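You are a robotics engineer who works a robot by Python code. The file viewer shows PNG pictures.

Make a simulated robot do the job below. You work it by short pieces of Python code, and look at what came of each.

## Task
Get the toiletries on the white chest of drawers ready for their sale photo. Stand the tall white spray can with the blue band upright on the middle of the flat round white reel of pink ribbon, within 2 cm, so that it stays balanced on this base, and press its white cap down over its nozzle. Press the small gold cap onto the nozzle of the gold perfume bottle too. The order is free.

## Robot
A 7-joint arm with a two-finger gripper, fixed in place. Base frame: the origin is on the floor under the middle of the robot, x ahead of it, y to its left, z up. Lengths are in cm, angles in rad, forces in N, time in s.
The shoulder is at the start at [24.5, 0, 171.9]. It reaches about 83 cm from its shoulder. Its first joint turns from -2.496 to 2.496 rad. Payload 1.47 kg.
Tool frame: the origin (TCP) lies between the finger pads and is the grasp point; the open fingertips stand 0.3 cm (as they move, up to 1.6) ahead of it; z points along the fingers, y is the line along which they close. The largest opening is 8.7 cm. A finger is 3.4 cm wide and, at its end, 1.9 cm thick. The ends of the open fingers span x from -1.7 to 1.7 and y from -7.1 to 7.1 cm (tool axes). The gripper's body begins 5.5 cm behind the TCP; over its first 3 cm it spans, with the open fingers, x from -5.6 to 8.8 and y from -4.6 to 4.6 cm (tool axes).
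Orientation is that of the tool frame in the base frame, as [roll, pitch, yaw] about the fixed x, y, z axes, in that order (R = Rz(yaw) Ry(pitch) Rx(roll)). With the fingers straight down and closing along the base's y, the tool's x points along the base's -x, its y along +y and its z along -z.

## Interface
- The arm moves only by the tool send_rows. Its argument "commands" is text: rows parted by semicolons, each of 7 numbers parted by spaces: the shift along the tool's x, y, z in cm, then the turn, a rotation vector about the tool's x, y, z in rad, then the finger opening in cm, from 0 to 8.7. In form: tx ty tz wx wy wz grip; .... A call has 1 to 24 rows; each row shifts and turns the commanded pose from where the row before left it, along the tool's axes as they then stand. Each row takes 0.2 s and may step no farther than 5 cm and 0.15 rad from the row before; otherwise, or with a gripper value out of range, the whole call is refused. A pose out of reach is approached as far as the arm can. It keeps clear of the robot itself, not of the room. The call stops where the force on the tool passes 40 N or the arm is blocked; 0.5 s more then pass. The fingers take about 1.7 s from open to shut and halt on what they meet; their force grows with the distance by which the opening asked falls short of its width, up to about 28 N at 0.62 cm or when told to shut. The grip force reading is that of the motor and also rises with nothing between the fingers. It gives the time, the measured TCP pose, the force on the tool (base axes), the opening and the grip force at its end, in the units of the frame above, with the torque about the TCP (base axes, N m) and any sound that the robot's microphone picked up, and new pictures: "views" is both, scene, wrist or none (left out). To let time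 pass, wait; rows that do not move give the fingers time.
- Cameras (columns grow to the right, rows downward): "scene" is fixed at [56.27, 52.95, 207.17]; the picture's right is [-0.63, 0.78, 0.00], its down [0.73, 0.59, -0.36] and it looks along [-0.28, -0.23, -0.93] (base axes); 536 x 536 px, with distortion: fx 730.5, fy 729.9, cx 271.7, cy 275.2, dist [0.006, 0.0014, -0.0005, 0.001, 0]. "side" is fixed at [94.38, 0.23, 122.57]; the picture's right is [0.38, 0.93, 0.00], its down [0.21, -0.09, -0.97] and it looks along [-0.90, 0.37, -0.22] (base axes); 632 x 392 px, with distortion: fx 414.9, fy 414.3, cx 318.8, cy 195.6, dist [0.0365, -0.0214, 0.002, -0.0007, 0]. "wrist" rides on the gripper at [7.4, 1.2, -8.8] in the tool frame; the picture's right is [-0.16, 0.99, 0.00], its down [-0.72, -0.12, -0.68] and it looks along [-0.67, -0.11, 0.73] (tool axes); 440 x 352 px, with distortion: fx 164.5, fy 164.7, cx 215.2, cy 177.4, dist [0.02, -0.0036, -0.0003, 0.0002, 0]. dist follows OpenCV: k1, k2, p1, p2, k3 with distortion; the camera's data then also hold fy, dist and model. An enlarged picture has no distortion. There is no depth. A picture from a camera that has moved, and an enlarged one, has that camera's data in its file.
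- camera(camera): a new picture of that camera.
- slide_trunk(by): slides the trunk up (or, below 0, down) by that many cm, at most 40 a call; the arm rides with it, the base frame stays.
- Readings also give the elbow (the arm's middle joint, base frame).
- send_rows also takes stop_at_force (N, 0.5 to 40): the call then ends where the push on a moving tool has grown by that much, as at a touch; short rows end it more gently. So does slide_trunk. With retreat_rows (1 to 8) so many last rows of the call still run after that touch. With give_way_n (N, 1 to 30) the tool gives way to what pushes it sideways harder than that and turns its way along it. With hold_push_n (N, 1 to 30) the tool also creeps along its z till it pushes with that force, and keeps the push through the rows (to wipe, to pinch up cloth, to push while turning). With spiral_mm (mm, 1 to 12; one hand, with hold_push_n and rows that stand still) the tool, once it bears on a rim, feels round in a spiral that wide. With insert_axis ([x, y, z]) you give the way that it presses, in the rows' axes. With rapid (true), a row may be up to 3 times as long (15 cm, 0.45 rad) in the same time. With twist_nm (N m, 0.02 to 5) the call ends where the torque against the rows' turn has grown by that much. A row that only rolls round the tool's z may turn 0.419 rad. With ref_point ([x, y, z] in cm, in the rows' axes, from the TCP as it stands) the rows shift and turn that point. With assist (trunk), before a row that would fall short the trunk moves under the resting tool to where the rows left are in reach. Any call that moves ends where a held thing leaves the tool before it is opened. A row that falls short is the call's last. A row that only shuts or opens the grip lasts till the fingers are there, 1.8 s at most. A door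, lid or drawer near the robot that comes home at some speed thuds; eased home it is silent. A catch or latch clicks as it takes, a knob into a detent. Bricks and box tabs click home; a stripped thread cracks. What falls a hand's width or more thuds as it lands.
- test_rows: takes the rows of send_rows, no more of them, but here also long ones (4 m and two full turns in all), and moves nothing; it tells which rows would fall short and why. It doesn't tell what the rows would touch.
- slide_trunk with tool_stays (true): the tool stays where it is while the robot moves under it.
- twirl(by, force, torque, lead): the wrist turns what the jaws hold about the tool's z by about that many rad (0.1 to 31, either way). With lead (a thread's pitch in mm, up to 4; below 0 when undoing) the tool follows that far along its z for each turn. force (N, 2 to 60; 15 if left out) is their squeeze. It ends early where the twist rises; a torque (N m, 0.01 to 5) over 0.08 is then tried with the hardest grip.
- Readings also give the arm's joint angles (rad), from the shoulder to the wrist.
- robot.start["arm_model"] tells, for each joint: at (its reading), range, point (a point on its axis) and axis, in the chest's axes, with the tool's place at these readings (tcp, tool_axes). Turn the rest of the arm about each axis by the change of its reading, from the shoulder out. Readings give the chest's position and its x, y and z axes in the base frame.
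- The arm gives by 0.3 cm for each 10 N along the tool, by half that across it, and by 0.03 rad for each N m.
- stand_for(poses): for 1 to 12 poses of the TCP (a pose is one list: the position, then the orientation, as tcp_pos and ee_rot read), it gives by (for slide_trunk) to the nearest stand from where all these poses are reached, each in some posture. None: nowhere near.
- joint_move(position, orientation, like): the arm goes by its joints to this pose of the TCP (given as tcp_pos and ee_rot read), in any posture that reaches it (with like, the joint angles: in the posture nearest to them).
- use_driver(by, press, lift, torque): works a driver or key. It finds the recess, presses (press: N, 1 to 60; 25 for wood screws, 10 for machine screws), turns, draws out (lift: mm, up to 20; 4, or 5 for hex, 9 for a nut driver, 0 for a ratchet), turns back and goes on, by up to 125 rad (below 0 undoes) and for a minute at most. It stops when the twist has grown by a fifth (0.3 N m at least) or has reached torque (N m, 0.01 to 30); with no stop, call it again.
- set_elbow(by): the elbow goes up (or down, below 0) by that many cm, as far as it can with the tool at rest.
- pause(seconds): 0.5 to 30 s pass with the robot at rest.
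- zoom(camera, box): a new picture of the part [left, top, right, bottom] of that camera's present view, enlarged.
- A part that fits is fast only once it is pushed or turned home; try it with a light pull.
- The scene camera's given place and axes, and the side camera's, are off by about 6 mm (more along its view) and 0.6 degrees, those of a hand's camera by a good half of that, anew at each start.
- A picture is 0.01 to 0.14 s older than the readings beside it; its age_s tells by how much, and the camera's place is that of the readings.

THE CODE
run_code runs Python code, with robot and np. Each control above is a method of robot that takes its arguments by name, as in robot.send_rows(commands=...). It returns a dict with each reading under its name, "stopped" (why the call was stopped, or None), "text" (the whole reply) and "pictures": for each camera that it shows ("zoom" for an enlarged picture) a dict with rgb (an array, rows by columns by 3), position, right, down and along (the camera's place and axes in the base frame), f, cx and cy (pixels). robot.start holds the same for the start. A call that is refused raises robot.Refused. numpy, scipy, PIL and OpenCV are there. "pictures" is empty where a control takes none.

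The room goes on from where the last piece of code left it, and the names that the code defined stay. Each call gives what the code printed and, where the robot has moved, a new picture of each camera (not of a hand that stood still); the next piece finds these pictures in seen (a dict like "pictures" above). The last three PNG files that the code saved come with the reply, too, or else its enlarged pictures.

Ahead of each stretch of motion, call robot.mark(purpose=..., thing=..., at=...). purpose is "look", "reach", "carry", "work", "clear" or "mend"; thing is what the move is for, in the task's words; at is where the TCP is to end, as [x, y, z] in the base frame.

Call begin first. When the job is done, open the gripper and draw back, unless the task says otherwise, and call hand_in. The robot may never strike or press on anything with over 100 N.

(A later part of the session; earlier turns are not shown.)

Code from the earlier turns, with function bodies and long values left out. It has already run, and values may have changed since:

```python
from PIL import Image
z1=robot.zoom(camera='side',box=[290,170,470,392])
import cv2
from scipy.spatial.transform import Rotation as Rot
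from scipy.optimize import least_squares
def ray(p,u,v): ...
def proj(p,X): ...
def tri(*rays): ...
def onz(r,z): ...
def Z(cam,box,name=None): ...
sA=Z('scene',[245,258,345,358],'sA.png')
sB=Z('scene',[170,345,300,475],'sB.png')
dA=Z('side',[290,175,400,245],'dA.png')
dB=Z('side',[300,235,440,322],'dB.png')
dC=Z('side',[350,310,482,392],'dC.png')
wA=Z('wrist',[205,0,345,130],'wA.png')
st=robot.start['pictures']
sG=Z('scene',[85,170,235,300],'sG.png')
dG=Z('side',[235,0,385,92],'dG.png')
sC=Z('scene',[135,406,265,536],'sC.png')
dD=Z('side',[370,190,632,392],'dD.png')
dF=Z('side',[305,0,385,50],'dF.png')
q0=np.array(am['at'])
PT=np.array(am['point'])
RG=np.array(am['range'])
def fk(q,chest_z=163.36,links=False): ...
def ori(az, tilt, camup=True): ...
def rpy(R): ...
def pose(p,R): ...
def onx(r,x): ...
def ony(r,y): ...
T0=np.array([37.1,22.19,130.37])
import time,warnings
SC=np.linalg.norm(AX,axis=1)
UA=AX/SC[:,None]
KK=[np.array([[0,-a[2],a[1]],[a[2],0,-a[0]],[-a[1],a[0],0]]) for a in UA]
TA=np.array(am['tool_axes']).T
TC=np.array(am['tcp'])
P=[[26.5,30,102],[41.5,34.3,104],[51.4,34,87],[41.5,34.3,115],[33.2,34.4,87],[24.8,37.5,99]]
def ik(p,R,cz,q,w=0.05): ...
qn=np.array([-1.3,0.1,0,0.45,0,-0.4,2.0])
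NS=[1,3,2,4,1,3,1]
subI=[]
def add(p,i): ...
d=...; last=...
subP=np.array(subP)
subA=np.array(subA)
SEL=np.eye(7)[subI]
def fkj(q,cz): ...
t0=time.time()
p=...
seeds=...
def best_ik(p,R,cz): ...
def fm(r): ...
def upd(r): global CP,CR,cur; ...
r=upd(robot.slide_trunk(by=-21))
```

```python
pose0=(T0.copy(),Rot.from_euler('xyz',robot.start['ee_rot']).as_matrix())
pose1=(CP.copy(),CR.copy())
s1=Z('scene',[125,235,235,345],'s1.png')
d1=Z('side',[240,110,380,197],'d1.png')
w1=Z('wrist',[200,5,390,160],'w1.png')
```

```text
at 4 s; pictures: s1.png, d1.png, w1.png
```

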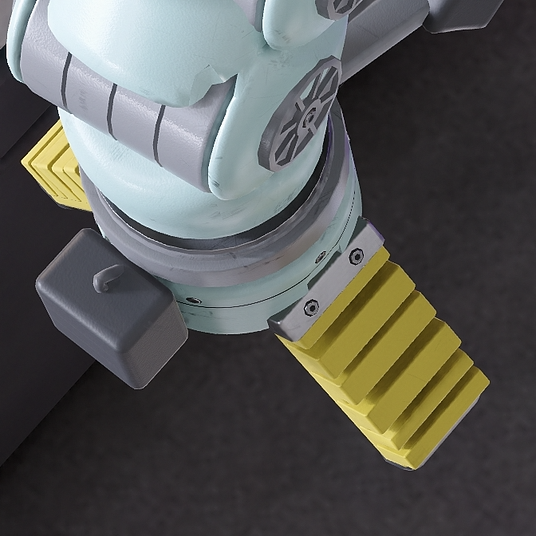

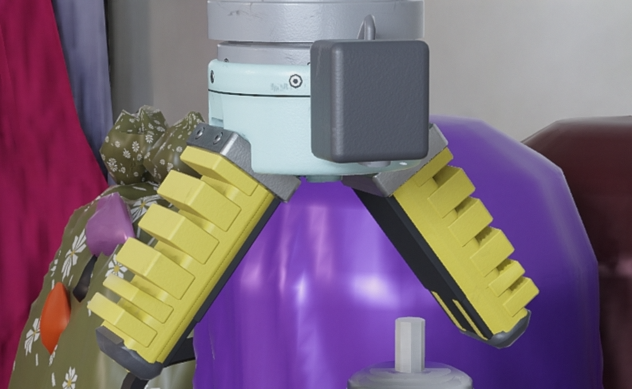

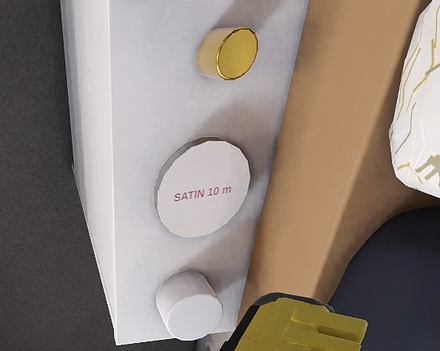

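```python
OB=[]  # (cam, pic, pose, kind, name, sign, uv, sigma)
def S(cam,pic,name,u,v,ps=None,sg=1.5):OB.append((cam,pic,ps,'s',name,None,(u,v),sg))
def Tp(cam,pic,ps,name,sign,u,v,sg=2):OB.append((cam,pic,ps,'t',name,np.array(sign),(u,v),sg))
X0={'can_noz':[26.5,30,108],'perf_noz':[24.8,37.4,94.8],'gold':[33,34.4,88],'reel':[41.3,34.3,85.3],'wcap':[51.3,34,88],'corner':[56.5,27.2,83.7],'boxT':[56.1,40.3,93.6],
    'ridge':[1.6,7.6,-2],'fscrew':[0.8,4,-6]}
S('scene',sA,'can_noz',157.5,88);S('side',dA,'can_noz',239,36)
S('scene',sA,'perf_noz',391,352);S('side',dB,'perf_noz',280,40)
S('scene',sB,'gold',408.5,70.5);S('side',dB,'gold',307,269);S('wrist',wA,'gold',198.5,73,pose0);S('wrist',w1,'gold',237,54,pose1)
S('scene',sB,'reel',275.5,243);S('side',dC,'reel',201,106);S('wrist',wA,'reel',187,183,pose0);S('wrist',w1,'reel',203.5,191.5,pose1,2)
S('scene',sB,'wcap',104.5,425);S('side',dC,'wcap',375,190);S('wrist',wA,'wcap',185,293,pose0);S('wrist',w1,'wcap',195,317.5,pose1)
S('scene',sC,'corner',47,190);S('wrist',wA,'corner',124,330,pose0);S('wrist',w1,'corner',118,345,pose1)
S('scene',sC,'boxT',278,366,sg=3);S('side',dD,'boxT',345,256,sg=2)
for pic,ps,sg_,u,v in [(dF,pose0,[-1,1,1],460,218),(d1,pose1,[-1,1,1],539,291),(dG,pose0,[1,-1,1],79,104),(d1,pose1,[1,-1,1],87,305)]:Tp('side',pic,ps,'ridge',sg_,u,v)
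for pic,ps,sg_,u,v in [(s1,pose1,[1,1,1],490,383),(sG,pose0,[1,1,1],472,343),(s1,pose1,[-1,-1,1],21,161),(sG,pose0,[-1,-1,1],47,149)]:Tp('scene',pic,ps,'ridge',sg_,u,v)
for pic,ps,sg_,u,v in [(s1,pose1,[-1,1,1],311.5,307),(s1,pose1,[1,1,1],356.5,257),(sG,pose0,[-1,1,1],304,262),(sG,pose0,[1,1,1],346,215)]:Tp('scene',pic,ps,'fscrew',sg_,u,v,1.2)
CAL={c:np.zeros(6) for c in ('scene','side','wrist')}
def corr(cam,pic,c=None):
    c=CAL[cam] if c is None else c
    M=np.stack([pic['right'],pic['down'],pic['along']],1)
    M2=M@Rot.from_rotvec(c[3:]).as_matrix()
    p=dict(pic);p['position']=pic['position']+M@c[:3];p['right'],p['down'],p['along']=M2.T
    return p
def BA(show=True):
    names=[n for n in X0 if any(o[4]==n for o in OB)];cams=list(CAL)
    x=np.r_[np.concatenate([CAL[c] for c in cams]),np.concatenate([X0[n] for n in names])]
    def f(x):
        res=[]
        for cam,pic,ps,kind,name,sign,uv,sg in OB:
            i=cams.index(cam);j=18+3*names.index(name);X=x[j:j+3]
            if kind=='t':X=ps[0]+ps[1]@(X*sign)
            res+=list((proj(corr(cam,pic,x[6*i:6*i+6]),X)[0]-uv)/sg)
        for i,c in enumerate(cams):
            k=0.6 if c=='wrist' else 1
            res+=list(x[6*i:6*i+6]/(k*np.array([.4,.4,.7,.007,.007,.007])))
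        return np.array(res)
    s=least_squares(f,x);C=np.linalg.inv(s.jac.T@s.jac);sd_=np.sqrt(np.diag(C))
    for i,c in enumerate(cams):CAL[c]=s.x[6*i:6*i+6];print(c,CAL[c].round(4))
    for j,n in enumerate(names):X0[n]=s.x[18+3*j:21+3*j];print(n,X0[n].round(2),sd_[18+3*j:21+3*j].round(2))
    print('cost',s.cost,[(o[0],o[4],s.fun[2*k:2*k+2].round(1)) for k,o in enumerate(OB) if np.abs(s.fun[2*k:2*k+2]).max()>1.5])
BA()
```

```text
scene [ 0.3815 -0.2385 -0.1552 -0.006   0.0073  0.0056]
side [-0.0983  0.1836  0.318   0.003  -0.0035  0.0032]
wrist [-0.2242  0.1438  0.3055  0.0024  0.0015  0.0037]
can_noz [ 25.84  30.41 108.  ] [0.08 0.06 0.32]
perf_noz [23.99 38.05 94.33] [0.1  0.08 0.36]
gold [32.61 34.83 87.76] [0.09 0.07 0.35]
reel [41.06 34.68 85.08] [0.09 0.07 0.33]
wcap [51.04 34.37 87.9 ] [0.09 0.08 0.3 ]
corner [56.4  27.76 83.48] [0.09 0.11 0.38]
boxT [55.85 40.56 93.36] [0.13 0.13 0.33]
ridge [ 1.64  7.45 -1.98] [0.04 0.03 0.29]
fscrew [ 0.93  3.75 -7.6 ] [0.02 0.06 0.33]
cost 10.1548167885422 []
at 4 s; pictures: none, as the robot has not moved
```

```python
from scipy.interpolate import PchipInterpolator
from scipy.spatial.transform import Slerp
def path(wps,n,g0=None,ease=True,p0=None,R0=None):
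    # wps: list of (pos,R,grip); n rows
    ps=[CP if p0 is None else p0]+[np.array(w[0],float) for w in wps];Rs=[CR if R0 is None else R0]+[w[1] for w in wps]
    gs=[wps[0][2] if g0 is None else g0]+[w[2] for w in wps]
    L=[0]
    for i in range(1,len(ps)):
        L.append(L[-1]+max(np.linalg.norm(ps[i]-ps[i-1])/3.0,Rot.from_matrix(Rs[i-1].T@Rs[i]).magnitude()/0.13,1e-3))
    L=np.array(L)/L[-1]
    v=np.ones(n)
    if ease and n>=6: v[0]=v[-1]=0.35;v[1]=v[-2]=0.75
    s=np.clip(np.cumsum(v)/v.sum(),0,1)
    return list(zip(PchipInterpolator(L,np.array(ps))(s),Slerp(L,Rot.from_matrix(Rs))(s).as_matrix(),np.interp(s,L,gs)))
def rows(tr,p0=None,R0=None):
    p=CP if p0 is None else p0;R=CR if R0 is None else R0;out=[]
    for p2,R2,g in tr:
        t=R.T@(p2-p);w=Rot.from_matrix(R.T@R2).as_rotvec()
        out.append('%.3f %.3f %.3f %.5f %.5f %.5f %.2f'%(*t,*w,g));p,R=p2,R2
    return '; '.join(out)
def hand_pts(g=8.7):
    th=np.radians(37.5)*g/8.7;pts=[]
    for s in (-1,1):
        for x in (-1.7,0,1.7):
            for l in (3,5,7,8.5,9.9):
                for o in (-1.04,1.5 if l<9 else 0.8):
                    pts.append([x,s*(1.04+o*np.cos(th)+l*np.sin(th)),-8.3-o*np.sin(th)+l*np.cos(th)])
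    for z in (-5.5,-8.5,-12,-16):
        for a in np.arange(0,6.28,0.4):pts.append([4.3*np.cos(a),4.6*np.sin(a),z])
    for z in (-5.5,-10.5):
        for y in (-2,2):pts.append([-5.6,y,z])
        for y in (-0.8,3.2):pts.append([9.3,y,z-1])
    return np.array(pts)
def clear_cyl(tr,c,r,ztop):
    m=99
    for p,R,g in tr:
        W=p+hand_pts(g)@R.T
        dr=np.linalg.norm(W[:,:2]-np.array(c[:2]),axis=1)-r;dz=W[:,2]-ztop
        d=np.where((dr>0)&(dz>0),np.hypot(dr,dz),np.maximum(dr,dz));m=min(m,d.min())
    return round(m,2)
Rc=ori(90,90,False)
Rmid=Slerp([0,1],Rot.from_matrix([CR,Rc]))(0.5).as_matrix()
tr=path([([32,20.5,105.5],Rmid,8.7),([25.85,23.5,99],Rc,8.7)],18)
print(clear_cyl(tr,X0['can_noz'],2.6,108))
r=robot.test_rows(commands=rows(tr)+'; 0 0 3.5 0 0 0 8.7; 0 0 3.5 0 0 0 8.7');print(r['text'])
q=np.array(cur['joint angles'])
for p,R,g in tr[::2]+tr[-1:]:
    q,e,m,pts=ik(p,R,142.26,q,0.1);print(q.round(2),round(e,2),pts[8].round(1))
```

```text
2.63
would fall short: row 2, 3, 4, 5, 6, 7, 8, 9, 10, 11, 12, 13, 14, 15, 16, 17, 18 (row 2: joint 3, 4, 6 at its end (1 is at the shoulder); short by 0.6 cm and 0.105 rad; another posture of the arm reaches the last pose; with assist the robot looks for a place from which the rows are in reach)
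[-1.23  0.14 -0.61  0.64 -1.74 -0.68  0.08] 0.0 [ 17.8  16.6 125.1]
[-1.31  0.11 -0.63  0.65 -1.68 -0.63  0.07] 3.15 [ 16.   15.  124.6]
[-1.5   0.05 -0.63  0.65 -1.55 -0.54  0.18] 6.22 [ 13.2  10.8 122.7]
[-1.98 -0.16 -0.4   0.65 -1.1  -0.39  0.91] 7.1 [ 17.7  -6.5 115.7]
[-1.87 -0.3  -0.1   0.65 -0.75 -0.3   1.25] 4.25 [ 26.4 -14.3 116.4]
[-1.91 -0.33  0.07  0.65 -0.84 -0.31  1.5 ] 0.83 [ 31.5 -15.  117.6]
[-1.66 -0.32 -0.19  0.57 -1.05 -0.04  1.13] 0.0 [ 21.3 -16.3 117.4]
[-1.1  -0.28 -0.    0.48 -0.84  0.15  0.86] 0.0 [ 17.3 -13.8 115.4]
[-1.   -0.23  0.03  0.39 -0.73  0.28  0.6 ] 0.0 [ 18.2 -11.3 113.4]
[-1.01 -0.22  0.03  0.37 -0.69  0.3   0.54] 0.0 [ 18.8 -10.9 113. ]
at 4 s; pictures: scene, wrist, side
```

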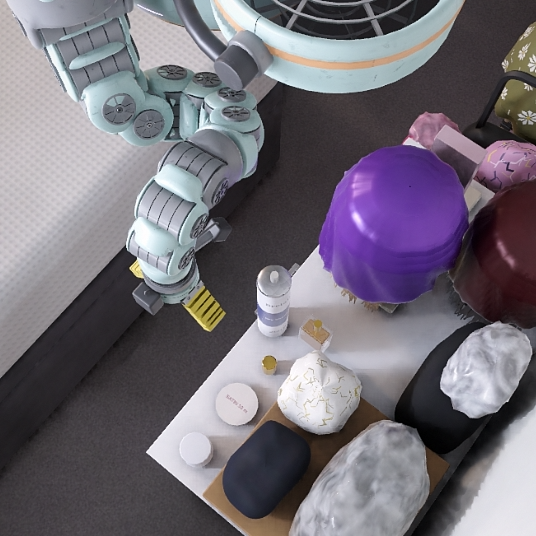

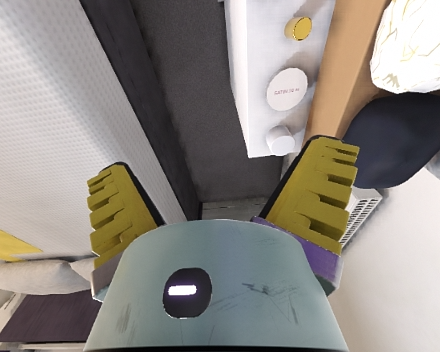

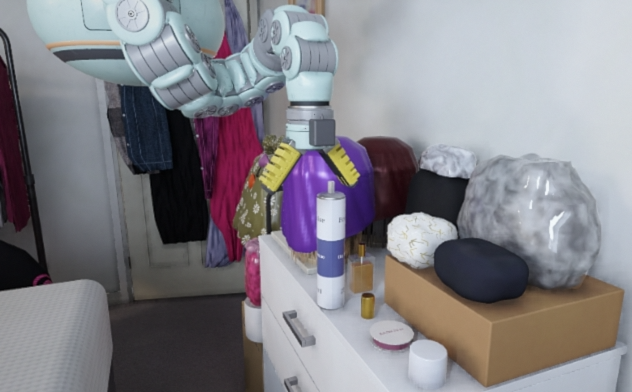

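```python
cz=cur['chest position'][2];qa=np.array(cur['joint angles'])
def lowest_over_table(tr):
    m=200
    for p,R,g in tr:
        W=p+hand_pts(g)@R.T;k=W[:,1]>26.5
        if k.any():m=min(m,W[k,2].min())
    return round(m-83.6,2)
for seed in ([-1.01,-0.22,0.03,0.37,-0.69,0.3,0.54],[-1.5,-0.3,0,0.4,0,0.2,0],[-1.3,-0.25,-0.2,0.4,-1.2,0.2,0.9]):
    qb,e,m,_=ik([25.85,23.5,99],Rc,cz,np.array(seed),0.0);print(qb.round(2),e,m)
    tr=[(*fkj(qa+(qb-qa)*s,cz)[:2],8.7) for s in np.linspace(0,1,21)[1:]]
    print([t[0].round(0).tolist() for t in tr[1::2]],clear_cyl(tr,X0['can_noz'],2.6,108),lowest_over_table(tr))
    print(robot.test_rows(commands=rows(tr))['text'])
```

```text
[-1.01 -0.22  0.03  0.37 -0.7   0.3   0.54] 1.2759137758934626e-11 0.6102324068202866
[[44.0, 22.0, 109.0], [49.0, 24.0, 111.0], [52.0, 26.0, 112.0], [52.0, 29.0, 112.0], [50.0, 32.0, 111.0], [46.0, 34.0, 108.0], [41.0, 34.0, 105.0], [36.0, 32.0, 102.0], [30.0, 29.0, 100.0], [26.0, 23.0, 99.0]] -2.06 10.77
every row is in reach
[-1.52 -0.22  0.04  0.37 -0.01  0.25  0.06] 5.659532894471771e-13 0.603218651123505
[[42.0, 25.0, 109.0], [45.0, 29.0, 109.0], [45.0, 33.0, 110.0], [42.0, 37.0, 109.0], [38.0, 39.0, 107.0], [33.0, 39.0, 105.0], [28.0, 37.0, 102.0], [26.0, 34.0, 100.0], [25.0, 29.0, 99.0], [26.0, 23.0, 99.0]] -2.08 9.51
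every row is in reach
[-1.04 -0.22  0.03  0.37 -0.66  0.29  0.52] 2.382064733199815e-14 0.6104256459962923
[[44.0, 22.0, 109.0], [49.0, 24.0, 110.0], [52.0, 27.0, 112.0], [52.0, 30.0, 112.0], [49.0, 33.0, 110.0], [45.0, 35.0, 108.0], [40.0, 35.0, 105.0], [35.0, 33.0, 102.0], [30.0, 29.0, 100.0], [26.0, 23.0, 99.0]] -1.73 10.65
every row is in reach
at 4 s; pictures: scene, wrist, side
```

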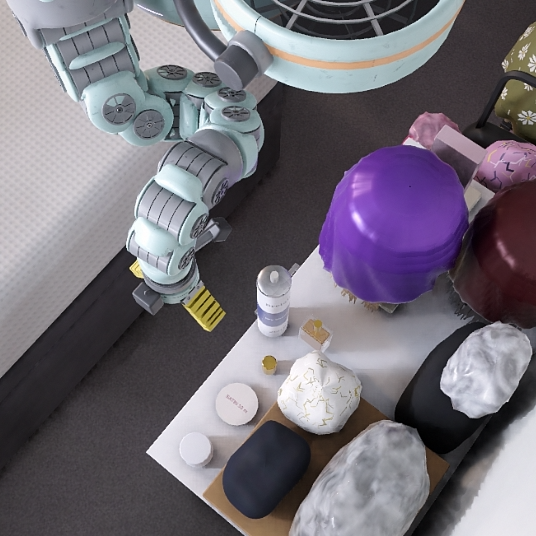

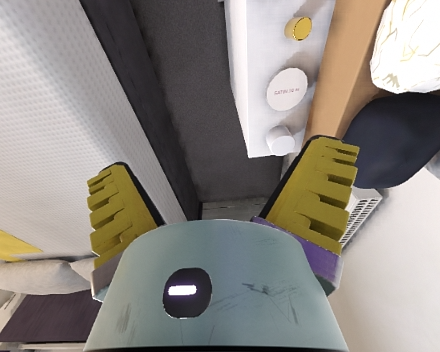

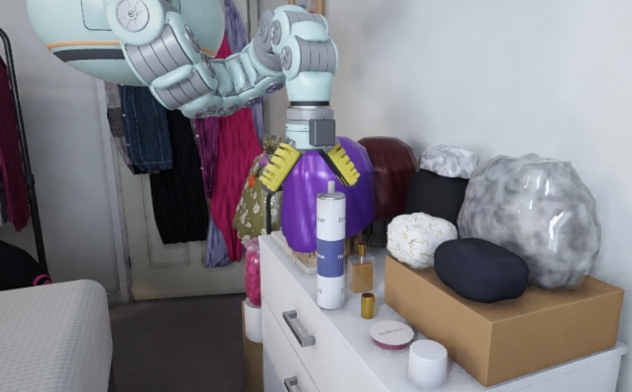

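```python
def optpath(qa,pb,Rb,qb,cz,N=10,pen=None,wq=6):
    Q=np.array([qa+(qb-qa)*s for s in np.linspace(0,1,N+1)[1:]])
    pa,Ra=fkj(qa,cz)[:2]
    def f(x):
        Q=x.reshape(N,7);res=[];p,R,q=pa,Ra,qa;dp=None
        for k,qq in enumerate(Q):
            p2,R2=fkj(qq,cz)[:2]
            res+=list(p2-p)+list(15*Rot.from_matrix(R.T@R2).as_rotvec())+list(wq*(qq-q)*SC)
            mg=np.minimum(qq-RG[:,0],RG[:,1]-qq)*SC
            res+=list(40*np.maximum(0,min(0.2,0.08*(k+1))-mg))
            if pen:res+=list(pen(p2,R2))
            p,R,q=p2,R2,qq
        res+=list(50*(p-pb))+list(1000*Rot.from_matrix(R.T@Rb).as_rotvec())
        return np.array(res)
    s=least_squares(f,Q.ravel(),max_nfev=30)
    return s.x.reshape(N,7)
def pen(p,R):return [5*max(0,3.5-clear_cyl2(p,R,X0['can_noz'],2.6,108))]
HP=hand_pts(8.7)
def clear_cyl2(p,R,c,r,zt):
    W=p+HP@R.T;dr=np.linalg.norm(W[:,:2]-c[:2],axis=1)-r;dz=W[:,2]-zt
    return np.where((dr>0)&(dz>0),np.hypot(dr,dz),np.maximum(dr,dz)).min()
t0=time.time()
Q=optpath(qa,np.array([25.85,23.0,99]),Rc,qb,cz,8,pen)
print(time.time()-t0)
W=[(*fkj(q,cz)[:2],8.7) for q in Q]
for q,w in zip(Q,W):print(q.round(2),w[0].round(1),w[1][:,2].round(2))
W[-1]=([25.85,23.0,99],Rc,8.7)
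tr=path(W,22)
print(clear_cyl(tr,X0['can_noz'],2.6,108),lowest_over_table(tr))
print(robot.test_rows(commands=rows(tr)+'; 0 0 3.7 0 0 0 8.7; 0 0 3.7 0 0 0 8.7')['text'])
```

```text
2.324059247970581
[-1.33  0.07 -0.59  0.63 -1.55 -0.59  0.24] [ 37.6  23.2 105.9] [ 0.23  0.03 -0.97]
[-1.44 -0.02 -0.55  0.61 -1.38 -0.48  0.39] [ 37.8  23.9 102.6] [ 0.43  0.12 -0.89]
[-1.53 -0.11 -0.5   0.6  -1.18 -0.36  0.51] [ 37.6  23.6 100.2] [ 0.56  0.31 -0.77]
[-1.53 -0.21 -0.41  0.59 -0.94 -0.23  0.56] [37.  22.1 99.3] [ 0.58  0.53 -0.62]
[-1.39 -0.27 -0.29  0.56 -0.75 -0.09  0.58] [34.9 20.8 99.1] [ 0.52  0.71 -0.47]
[-1.23 -0.29 -0.15  0.51 -0.62  0.04  0.54] [31.7 21.  99.1] [ 0.4   0.86 -0.32]
[-1.15 -0.26 -0.04  0.44 -0.53  0.16  0.47] [28.6 22.1 99. ] [ 0.23  0.96 -0.16]
[-1.17 -0.22  0.04  0.37 -0.49  0.28  0.41] [25.9 23.  99. ] [ 0.  1. -0.]
2.95 15.1
every row is in reach
at 4 s; pictures: scene, wrist, side
```

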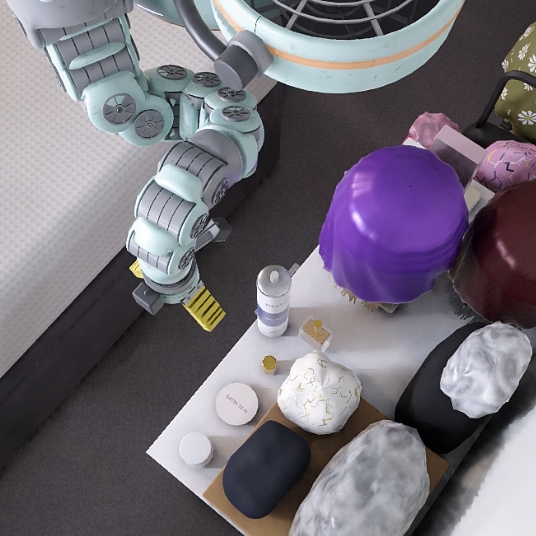

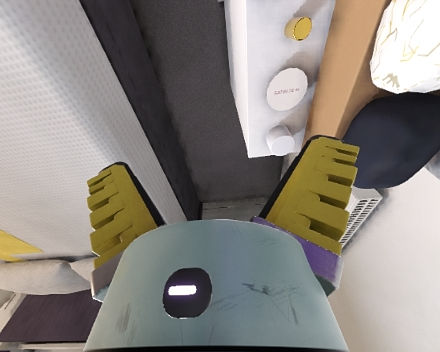

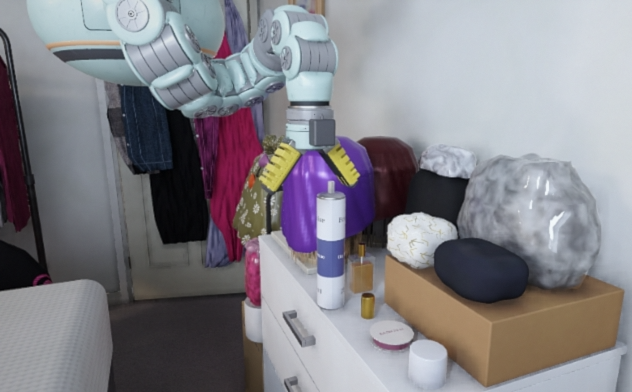

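```python
robot.mark(purpose='reach',thing='tall white spray can',at=[25.85,30.4,99])
r=upd(robot.send_rows(commands=rows(tr)))
pose2=(CP.copy(),CR.copy());print(Rot.from_matrix(CR@Rc.T).as_rotvec())
def ZP(cam,X,half,name=None):
    base=robot.camera(camera=cam)['pictures'][cam] if cam=='wrist' else st[cam]
    u,v=proj(corr(cam,base),X)[0];H,Wd=base['rgb'].shape[:2];hv=half*H/Wd
    u=np.clip(u,half,Wd-half);v=np.clip(v,hv,H-hv)
    return Z(cam,[int(u-half),int(v-hv),int(u+half),int(v+hv)],name)
s2=ZP('scene',CP+[0,0,0],70,'s2.png');d2=ZP('side',CP,80,'d2.png');w2=ZP('wrist',[25.85,30.4,102],110,'w2.png')
```

```text
stop None | t 8.6 pos [25.8, 23.15, 98.98] rot [0.239, 1.564, 1.811] F [0.0, -0.1, -0.2] T [0.02, -0.02, -0.02] w 8.67 gf 0.0 q [-1.073, -0.213, 0.037, 0.363, -0.6, 0.297, 0.475] cz 142.46
   joints allow a turn about the tool's z of [3.665, -0.873]
[0.00660217 0.00161288 0.00120367]
at 9 s; pictures: scene, wrist, side, s2.png, d2.png, w2.png
```

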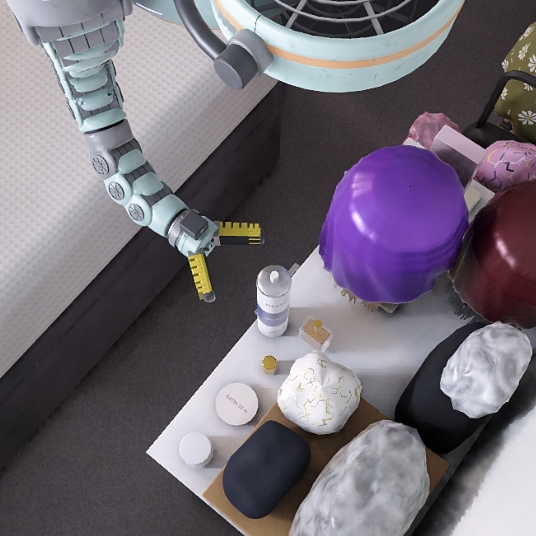

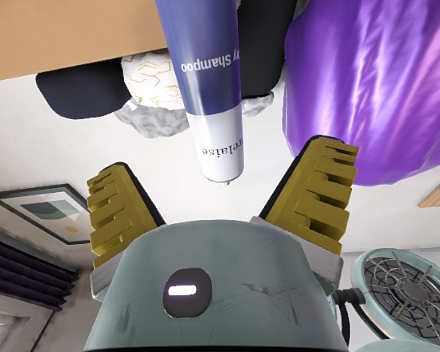

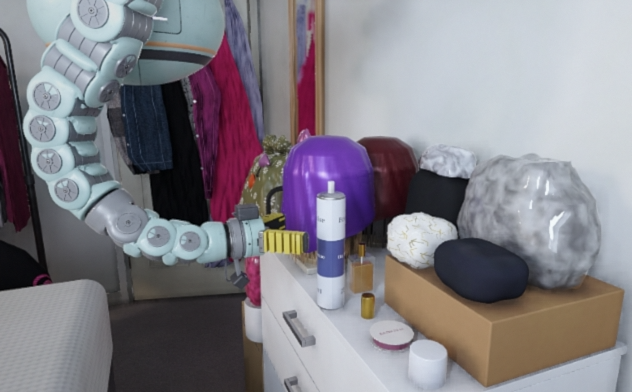

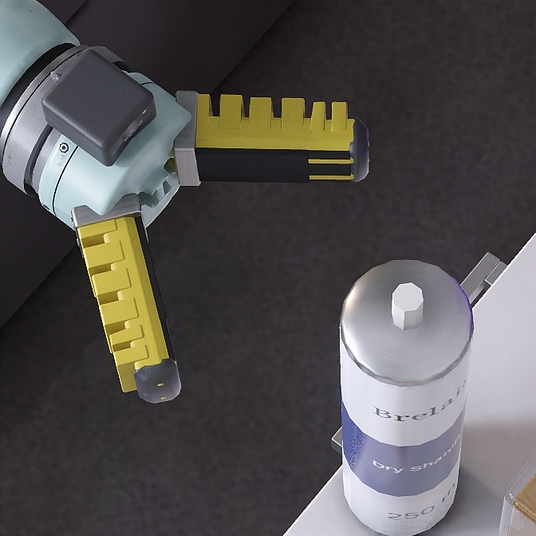

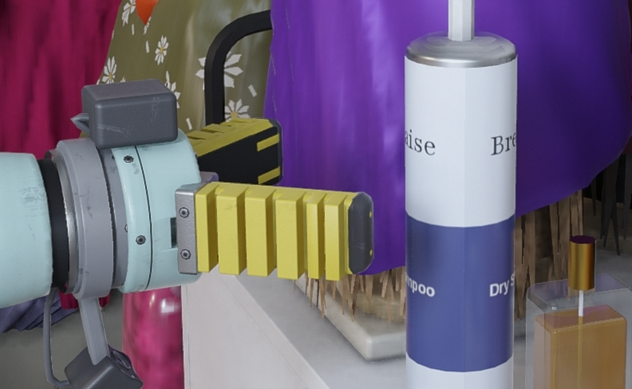

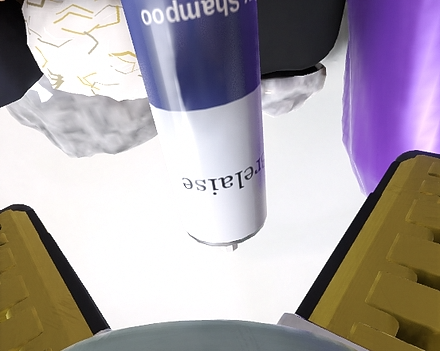

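```python
Tp('side',d2,pose2,'fscrew',[-1,-1,1],185,212.5,1.5);Tp('side',d2,pose2,'fscrew',[1,-1,1],186,254.5,1.5)
Tp('side',d2,pose2,'ridge',[-1,-1,1],338,205);Tp('side',d2,pose2,'ridge',[1,-1,1],339,280)
Tp('scene',s2,pose2,'ridge',[-1,1,1],346,102);Tp('scene',s2,pose2,'ridge',[1,-1,1],123,392)
BA()
def draw_cyl(cam,pic,cyls,name,scale=1):
    im=np.ascontiguousarray(pic['rgb']).copy()
    if scale!=1: im=cv2.resize(im,None,fx=scale,fy=scale,interpolation=cv2.INTER_CUBIC)
    a=np.linspace(0,2*np.pi,48)
    for c,r,ax in cyls:
        ax=np.array(ax,float);ax/=np.linalg.norm(ax);e1=np.cross(ax,[1,0,0]);e1/=np.linalg.norm(e1);e2=np.cross(ax,e1)
        uv=proj(corr(cam,pic),np.array(c)+r*(np.outer(np.cos(a),e1)+np.outer(np.sin(a),e2)))
        for u,v in (uv+0.5)*scale-0.5:
            if abs(u)<5000 and abs(v)<5000: cv2.circle(im,(int(round(u)),int(round(v))),1,(255,0,0),-1)
    Image.fromarray(im).save(name)
c=X0['can_noz'];UP=[0,0,1]
cy=[([c[0],c[1],z],2.58,UP) for z in (84,91.5,98,105.4)]
draw_cyl('wrist',seen['wrist'],cy,'o1.png',2);draw_cyl('side',z1['pictures']['zoom'],cy,'o2.png',2);draw_cyl('scene',sA,cy,'o3.png')
```

```text
scene [ 0.2941  0.1    -0.2723 -0.0044  0.009   0.009 ]
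side [-0.161   0.2998  0.2193 -0.0018 -0.0026  0.0037]
wrist [-0.3001 -0.0229  0.437   0.0029  0.0017  0.0035]
can_noz [ 25.77  30.47 107.49] [0.06 0.05 0.07]
perf_noz [23.9  38.15 93.72] [0.09 0.07 0.12]
gold [32.57 34.89 87.16] [0.08 0.06 0.11]
reel [41.08 34.72 84.5 ] [0.08 0.06 0.11]
wcap [51.12 34.39 87.39] [0.08 0.07 0.1 ]
corner [56.46 27.74 83.07] [0.08 0.1  0.29]
boxT [55.97 40.59 92.91] [0.12 0.12 0.18]
ridge [ 1.63  7.48 -1.6 ] [0.03 0.03 0.05]
fscrew [ 0.94  3.76 -7.16] [0.02 0.04 0.07]
cost 14.225847741389238 []
at 9 s; pictures: o1.png, o2.png, o3.png
```

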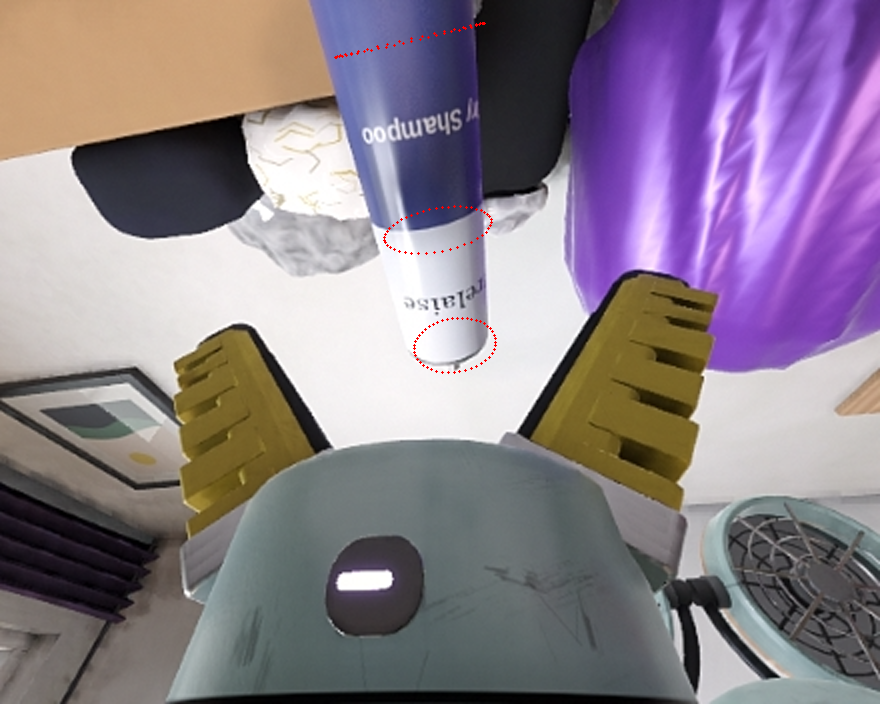

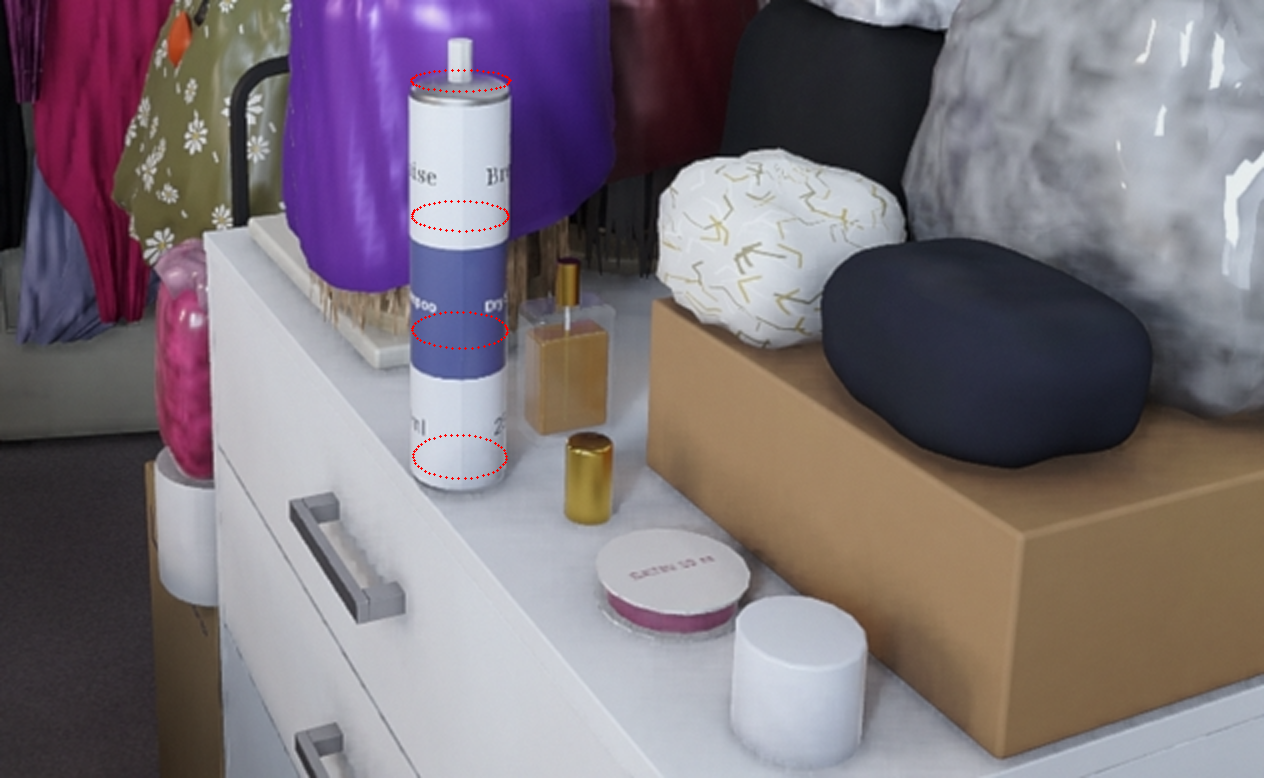

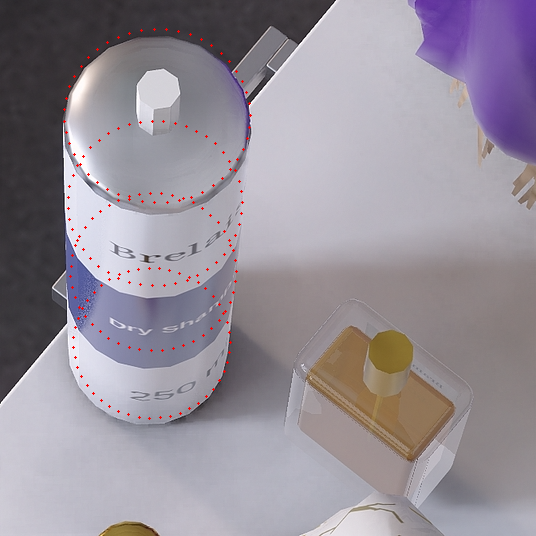

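```python
wL=Z('wrist',[75,150,150,210],'wL.png');wR=Z('wrist',[295,125,370,185],'wR.png');wC=Z('wrist',[130,0,280,120],'wC.png')
for p,s in ((wL,[1,-1,1]),(wR,[1,1,1])):print(proj(corr('wrist',p),CP+CR@(X0['ridge']*s)))
```

```text
[[103.39450817 194.0965475 ]]
[[436.45055662 133.10346733]]
at 9 s; pictures: wL.png, wR.png, wC.png
```

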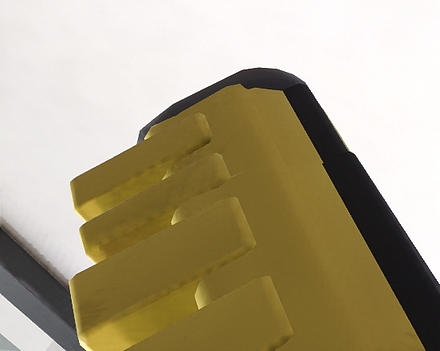

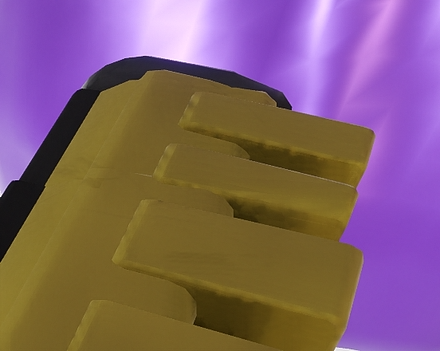

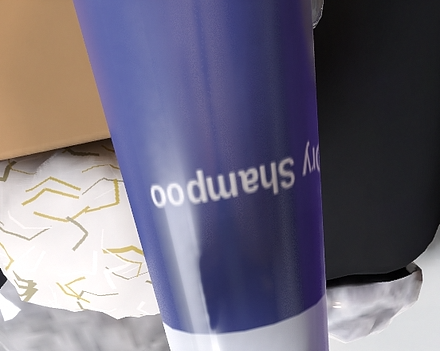

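```python
Tp('wrist',wL,pose2,'ridge',[1,-1,1],70,181,4);Tp('wrist',wR,pose2,'ridge',[1,1,1],374,131,4)
ED=[]  # silhouette points of upright cylinders: cam,pic,point name,radius name,uv,sigma(cm)
X0['rcan']=np.array([2.58,0,0])
for u,v in [(73,0),(168,345),(312,45),(329,345)]:ED.append(('wrist',wC,'can_noz','rcan',(u,v),0.04))
for u,v in [(159,132),(318,132),(160,350),(315,350)]:ED.append(('side',dA,'can_noz','rcan',(u,v),0.05))
for u,v in [(79,300),(201,300)]:ED.append(('side',dB,'can_noz','rcan',(u,v),0.05))
for u,v in [(63,125),(250,135),(68,345),(228,362)]:ED.append(('scene',sA,'can_noz','rcan',(u,v),0.06))
def BA(show=True):
    names=[n for n in X0 if any(o[4]==n for o in OB) or any(n in e[2:4] for e in ED)];cams=list(CAL)
    x=np.r_[np.concatenate([CAL[c] for c in cams]),np.concatenate([X0[n] for n in names])];xi=x.copy()
    def f(x):
        res=[]
        for cam,pic,ps,kind,name,sign,uv,sg in OB:
            i=cams.index(cam);j=18+3*names.index(name);X=x[j:j+3]
            if kind=='t':X=ps[0]+ps[1]@(X*sign)
            res+=list((proj(corr(cam,pic,x[6*i:6*i+6]),X)[0]-uv)/sg)
        for cam,pic,name,rn,uv,sg in ED:
            i=cams.index(cam);j=18+3*names.index(name);o,d=ray(corr(cam,pic,x[6*i:6*i+6]),*uv)
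            n=np.cross(d,[0,0,1]);n/=np.linalg.norm(n)
            res.append((abs((x[j:j+3]-o)@n)-x[18+3*names.index(rn)])/sg)
        for i,c in enumerate(cams):
            k=0.6 if c=='wrist' else 1
            res+=list(x[6*i:6*i+6]/(k*np.array([.4,.4,.7,.007,.007,.007])))
        return np.r_[res,(x-xi)[18:]*1e-2]
    s=least_squares(f,x,loss='soft_l1',f_scale=2);C=np.linalg.inv(s.jac.T@s.jac);sd_=np.sqrt(np.diag(C))
    for i,c in enumerate(cams):CAL[c]=s.x[6*i:6*i+6];print(c,CAL[c].round(4))
    for j,n in enumerate(names):X0[n]=s.x[18+3*j:21+3*j];print(n,X0[n].round(2),sd_[18+3*j:21+3*j].round(2))
    print('cost',s.cost,[(o[0],o[4],s.fun[2*k:2*k+2].round(1)) for k,o in enumerate(OB) if np.abs(s.fun[2*k:2*k+2]).max()>1.8],s.fun[2*len(OB):2*len(OB)+len(ED)].round(1))
BA()
```

```text
scene [ 0.1768  0.0707 -0.1797 -0.0047  0.0103  0.0075]
side [-1.236e-01  4.298e-01  3.426e-01  2.000e-04 -2.700e-03  2.100e-03]
wrist [ 0.1697  0.0217  0.3616  0.0026 -0.0024 -0.0031]
can_noz [ 25.78  30.49 107.51] [0.03 0.05 0.07]
perf_noz [23.89 38.19 93.78] [0.07 0.07 0.11]
gold [32.55 34.97 87.23] [0.06 0.06 0.11]
reel [41.04 34.79 84.55] [0.07 0.06 0.1 ]
wcap [51.06 34.47 87.42] [0.07 0.07 0.09]
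corner [56.4  27.86 83.18] [0.08 0.1  0.29]
boxT [55.91 40.65 92.93] [0.12 0.12 0.18]
ridge [ 1.63  7.46 -1.55] [0.03 0.03 0.05]
fscrew [ 0.94  3.75 -7.1 ] [0.02 0.05 0.06]
rcan [2.63 0.   0.  ] [1.e-02 1.e+02 1.e+02]
cost 22.76510106580029 [('wrist', 'gold', array([-1.9,  0.2])), ('wrist', 'reel', array([-2. ,  0.3])), ('wrist', 'wcap', array([-2.2, -0. ])), ('wrist', 'corner', array([-2.1,  0.2]))] [-1.2  0.3 -0.9  0.1  0.3  0.2  0.2 -0.1  0.4  0.7 -0.5  0.1  1.  -0.2]
at 9 s; pictures: none, as the robot has not moved
```

```python
robot.mark(purpose='reach',thing='tall white spray can',at=[25.78,30.5,99])
tr=path([([25.78,30.5,99],Rc,6.4)],7,g0=8.7)
tr+=[(tr[-1][0],Rc,g) for g in (5.8,5.3,4.8,4.3,0)]
r=upd(robot.send_rows(commands=rows(tr)))
pose3=(CP.copy(),CR.copy());print(Rot.from_matrix(CR@Rc.T).as_rotvec())
s3=Z('scene',[235,250,335,350]);d3=Z('side',[230,175,460,318])
c=X0['can_noz'];cy=[([c[0],c[1],z],2.63,UP) for z in (83.5,104.7)]+[(c,0.6,UP)]
draw_cyl('scene',s3,cy,'o1.png');draw_cyl('side',d3,cy,'o2.png',2)
```

```text
stop None | t 12.3 pos [25.75, 30.56, 98.95] rot [-2.014, 1.565, -0.441] F [0.1, 0.4, -0.3] T [0.05, -0.01, 0.03] w 5.01 gf 26.1 q [-1.18, -0.145, -0.038, 0.346, -0.681, 0.237, 0.469] cz 142.46
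   mean force [-0.14, 0.18, 0.11]
   joints allow a turn about the tool's z of [3.665, -3.316]
[-0.0024799  -0.00523904  0.00220367]
at 12 s; pictures: scene, wrist, side, o1.png, o2.png
```

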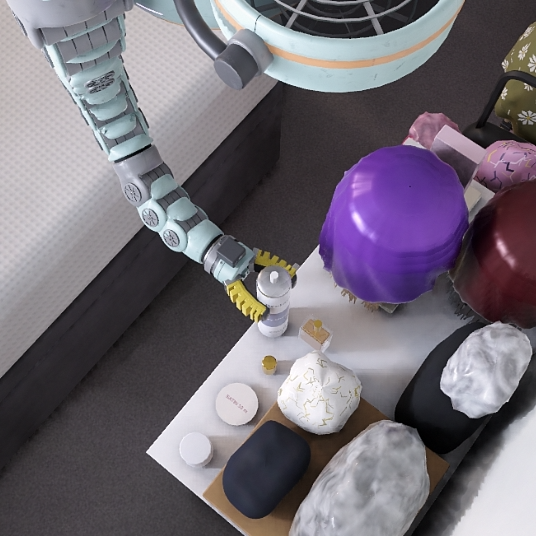

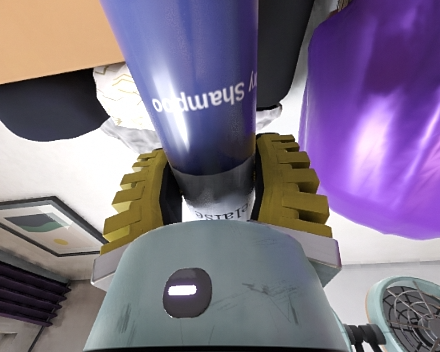

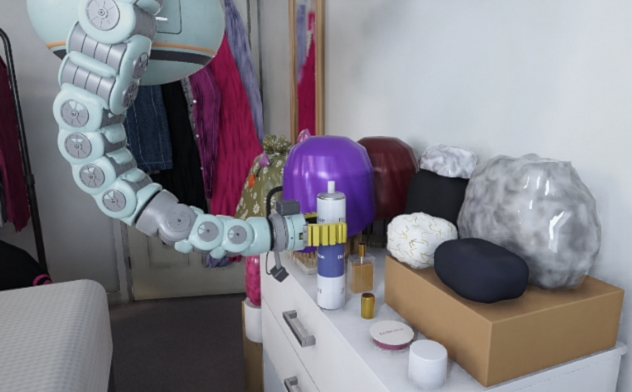

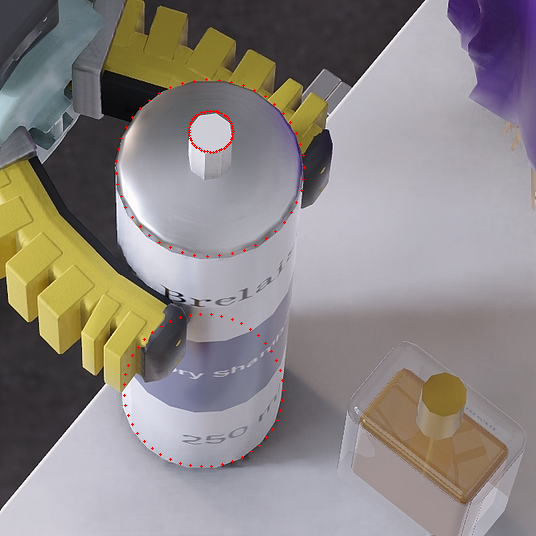

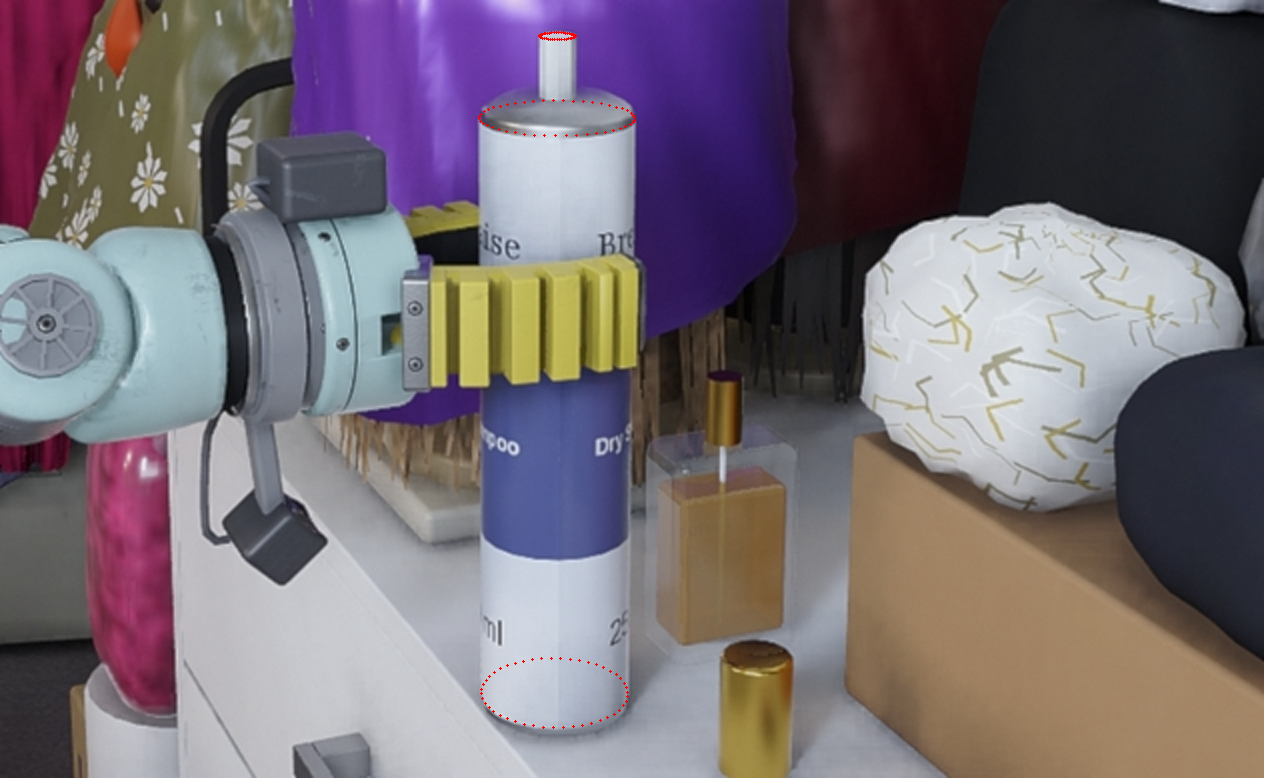

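```python
robot.mark(purpose='carry',thing='tall white spray can',at=[41.02,34.83,100.4])
tr=path([([26.0,30.5,103.0],Rc,0),([31,31.3,105.3],Rc,0),([38.5,34,105.0],Rc,0),([41.0,34.8,103],Rc,0),([41.02,34.83,101.2],Rc,0)],15)
t=robot.test_rows(commands=rows(tr))['text'];print(t)
if 'every row' in t:
    r=upd(robot.send_rows(commands=rows(tr)));print(Rot.from_matrix(CR@Rc.T).as_rotvec())
    s3=Z('scene',[170,320,290,440]);d3=Z('side',[270,180,560,360])
    c=X0['reel'];dz=CP[2]-98.95
    cy=[([c[0],c[1],z+dz],2.63,UP) for z in (83.5,104.7)]+[([c[0],c[1],107.5+dz],0.6,UP),(c,3.5,UP)]
    draw_cyl('scene',s3,cy,'o1.png');draw_cyl('side',d3,cy,'o2.png',2)
```

```text
every row is in reach
stop None | t 15.7 pos [41.01, 34.82, 101.09] rot [2.622, 1.571, -2.092] F [0.6, -0.1, -2.2] T [0.02, -0.03, 0.01] w 5.01 gf 27.4 q [-1.18, -0.03, 0.22, 0.272, -0.457, 0.262, 0.799] cz 142.46
   joints allow a turn about the tool's z of [2.967, -4.014]
[ 0.00017671 -0.00010127 -0.00161102]
at 16 s; pictures: scene, wrist, side, o1.png, o2.png
```

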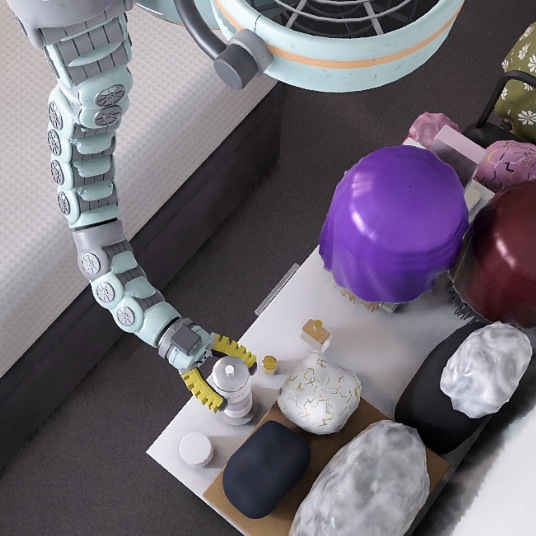

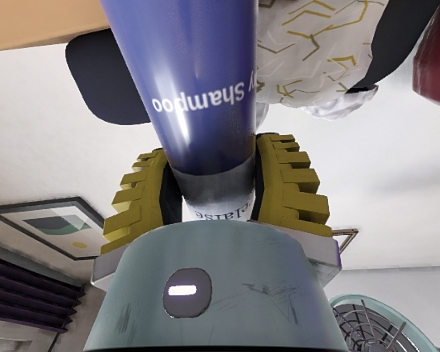

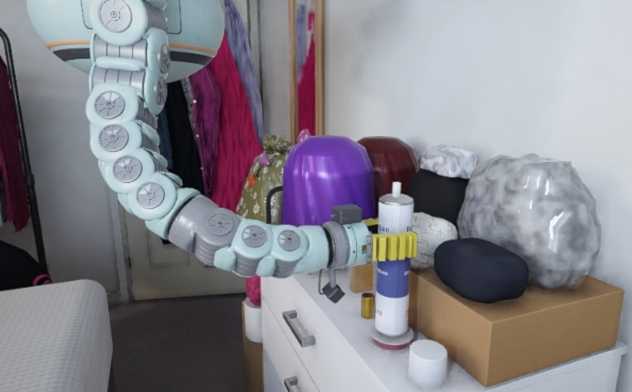

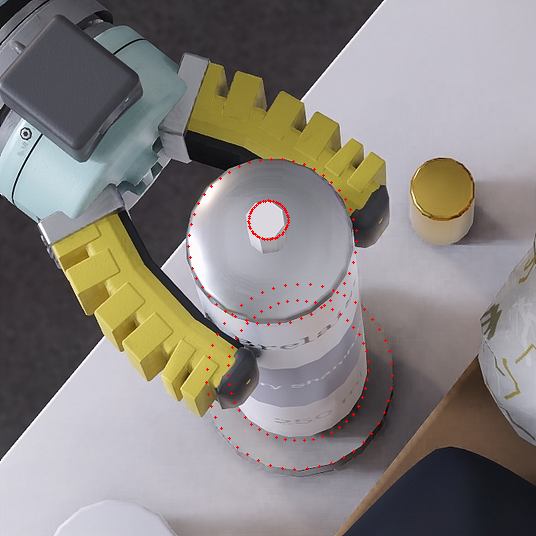

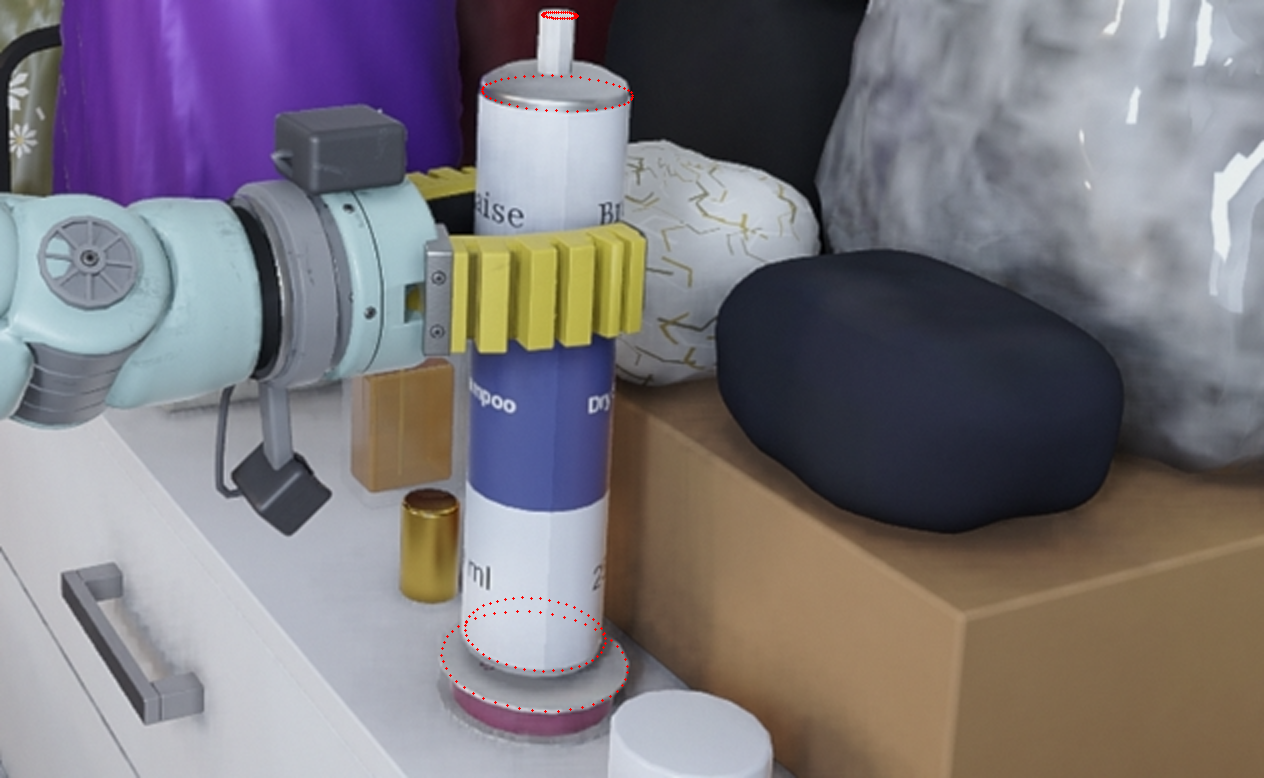

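```python
robot.mark(purpose='carry',thing='tall white spray can',at=[41.04,34.88,100.3])
tr=[(np.array([41.04,34.88,z]),Rc,0) for z in (100.85,100.65,100.5,100.4,100.3,100.2,100.1,100.0,99.9)]
r=upd(robot.send_rows(commands=rows(tr),stop_at_force=2.5));print(Rot.from_matrix(CR@Rc.T).as_rotvec())
d3=Z('side',[340,300,450,368],'o1.png')
```

```text
stop stopped in row 5: the force on the tool changed by as much as was asked; the commanded pose now lies on the row's line, as far along as the tool got | t 17.3 pos [41.11, 34.72, 100.57] rot [2.786, 1.567, -1.924] F [-0.3, 0.6, 0.1] T [0.04, -0.02, -0.01] w 5.01 gf 26.8 q [-1.178, -0.023, 0.215, 0.26, -0.461, 0.271, 0.782] cz 142.46
   joints allow a turn about the tool's z of [2.967, -4.014]
   stopped in row 5 the force on the tool changed by as much as was asked; the commanded pose now lies on the row's line, as far along as the tool got
[-0.00356041  0.00131742  0.00238898]
at 17 s; pictures: scene, wrist, side, o1.png
```

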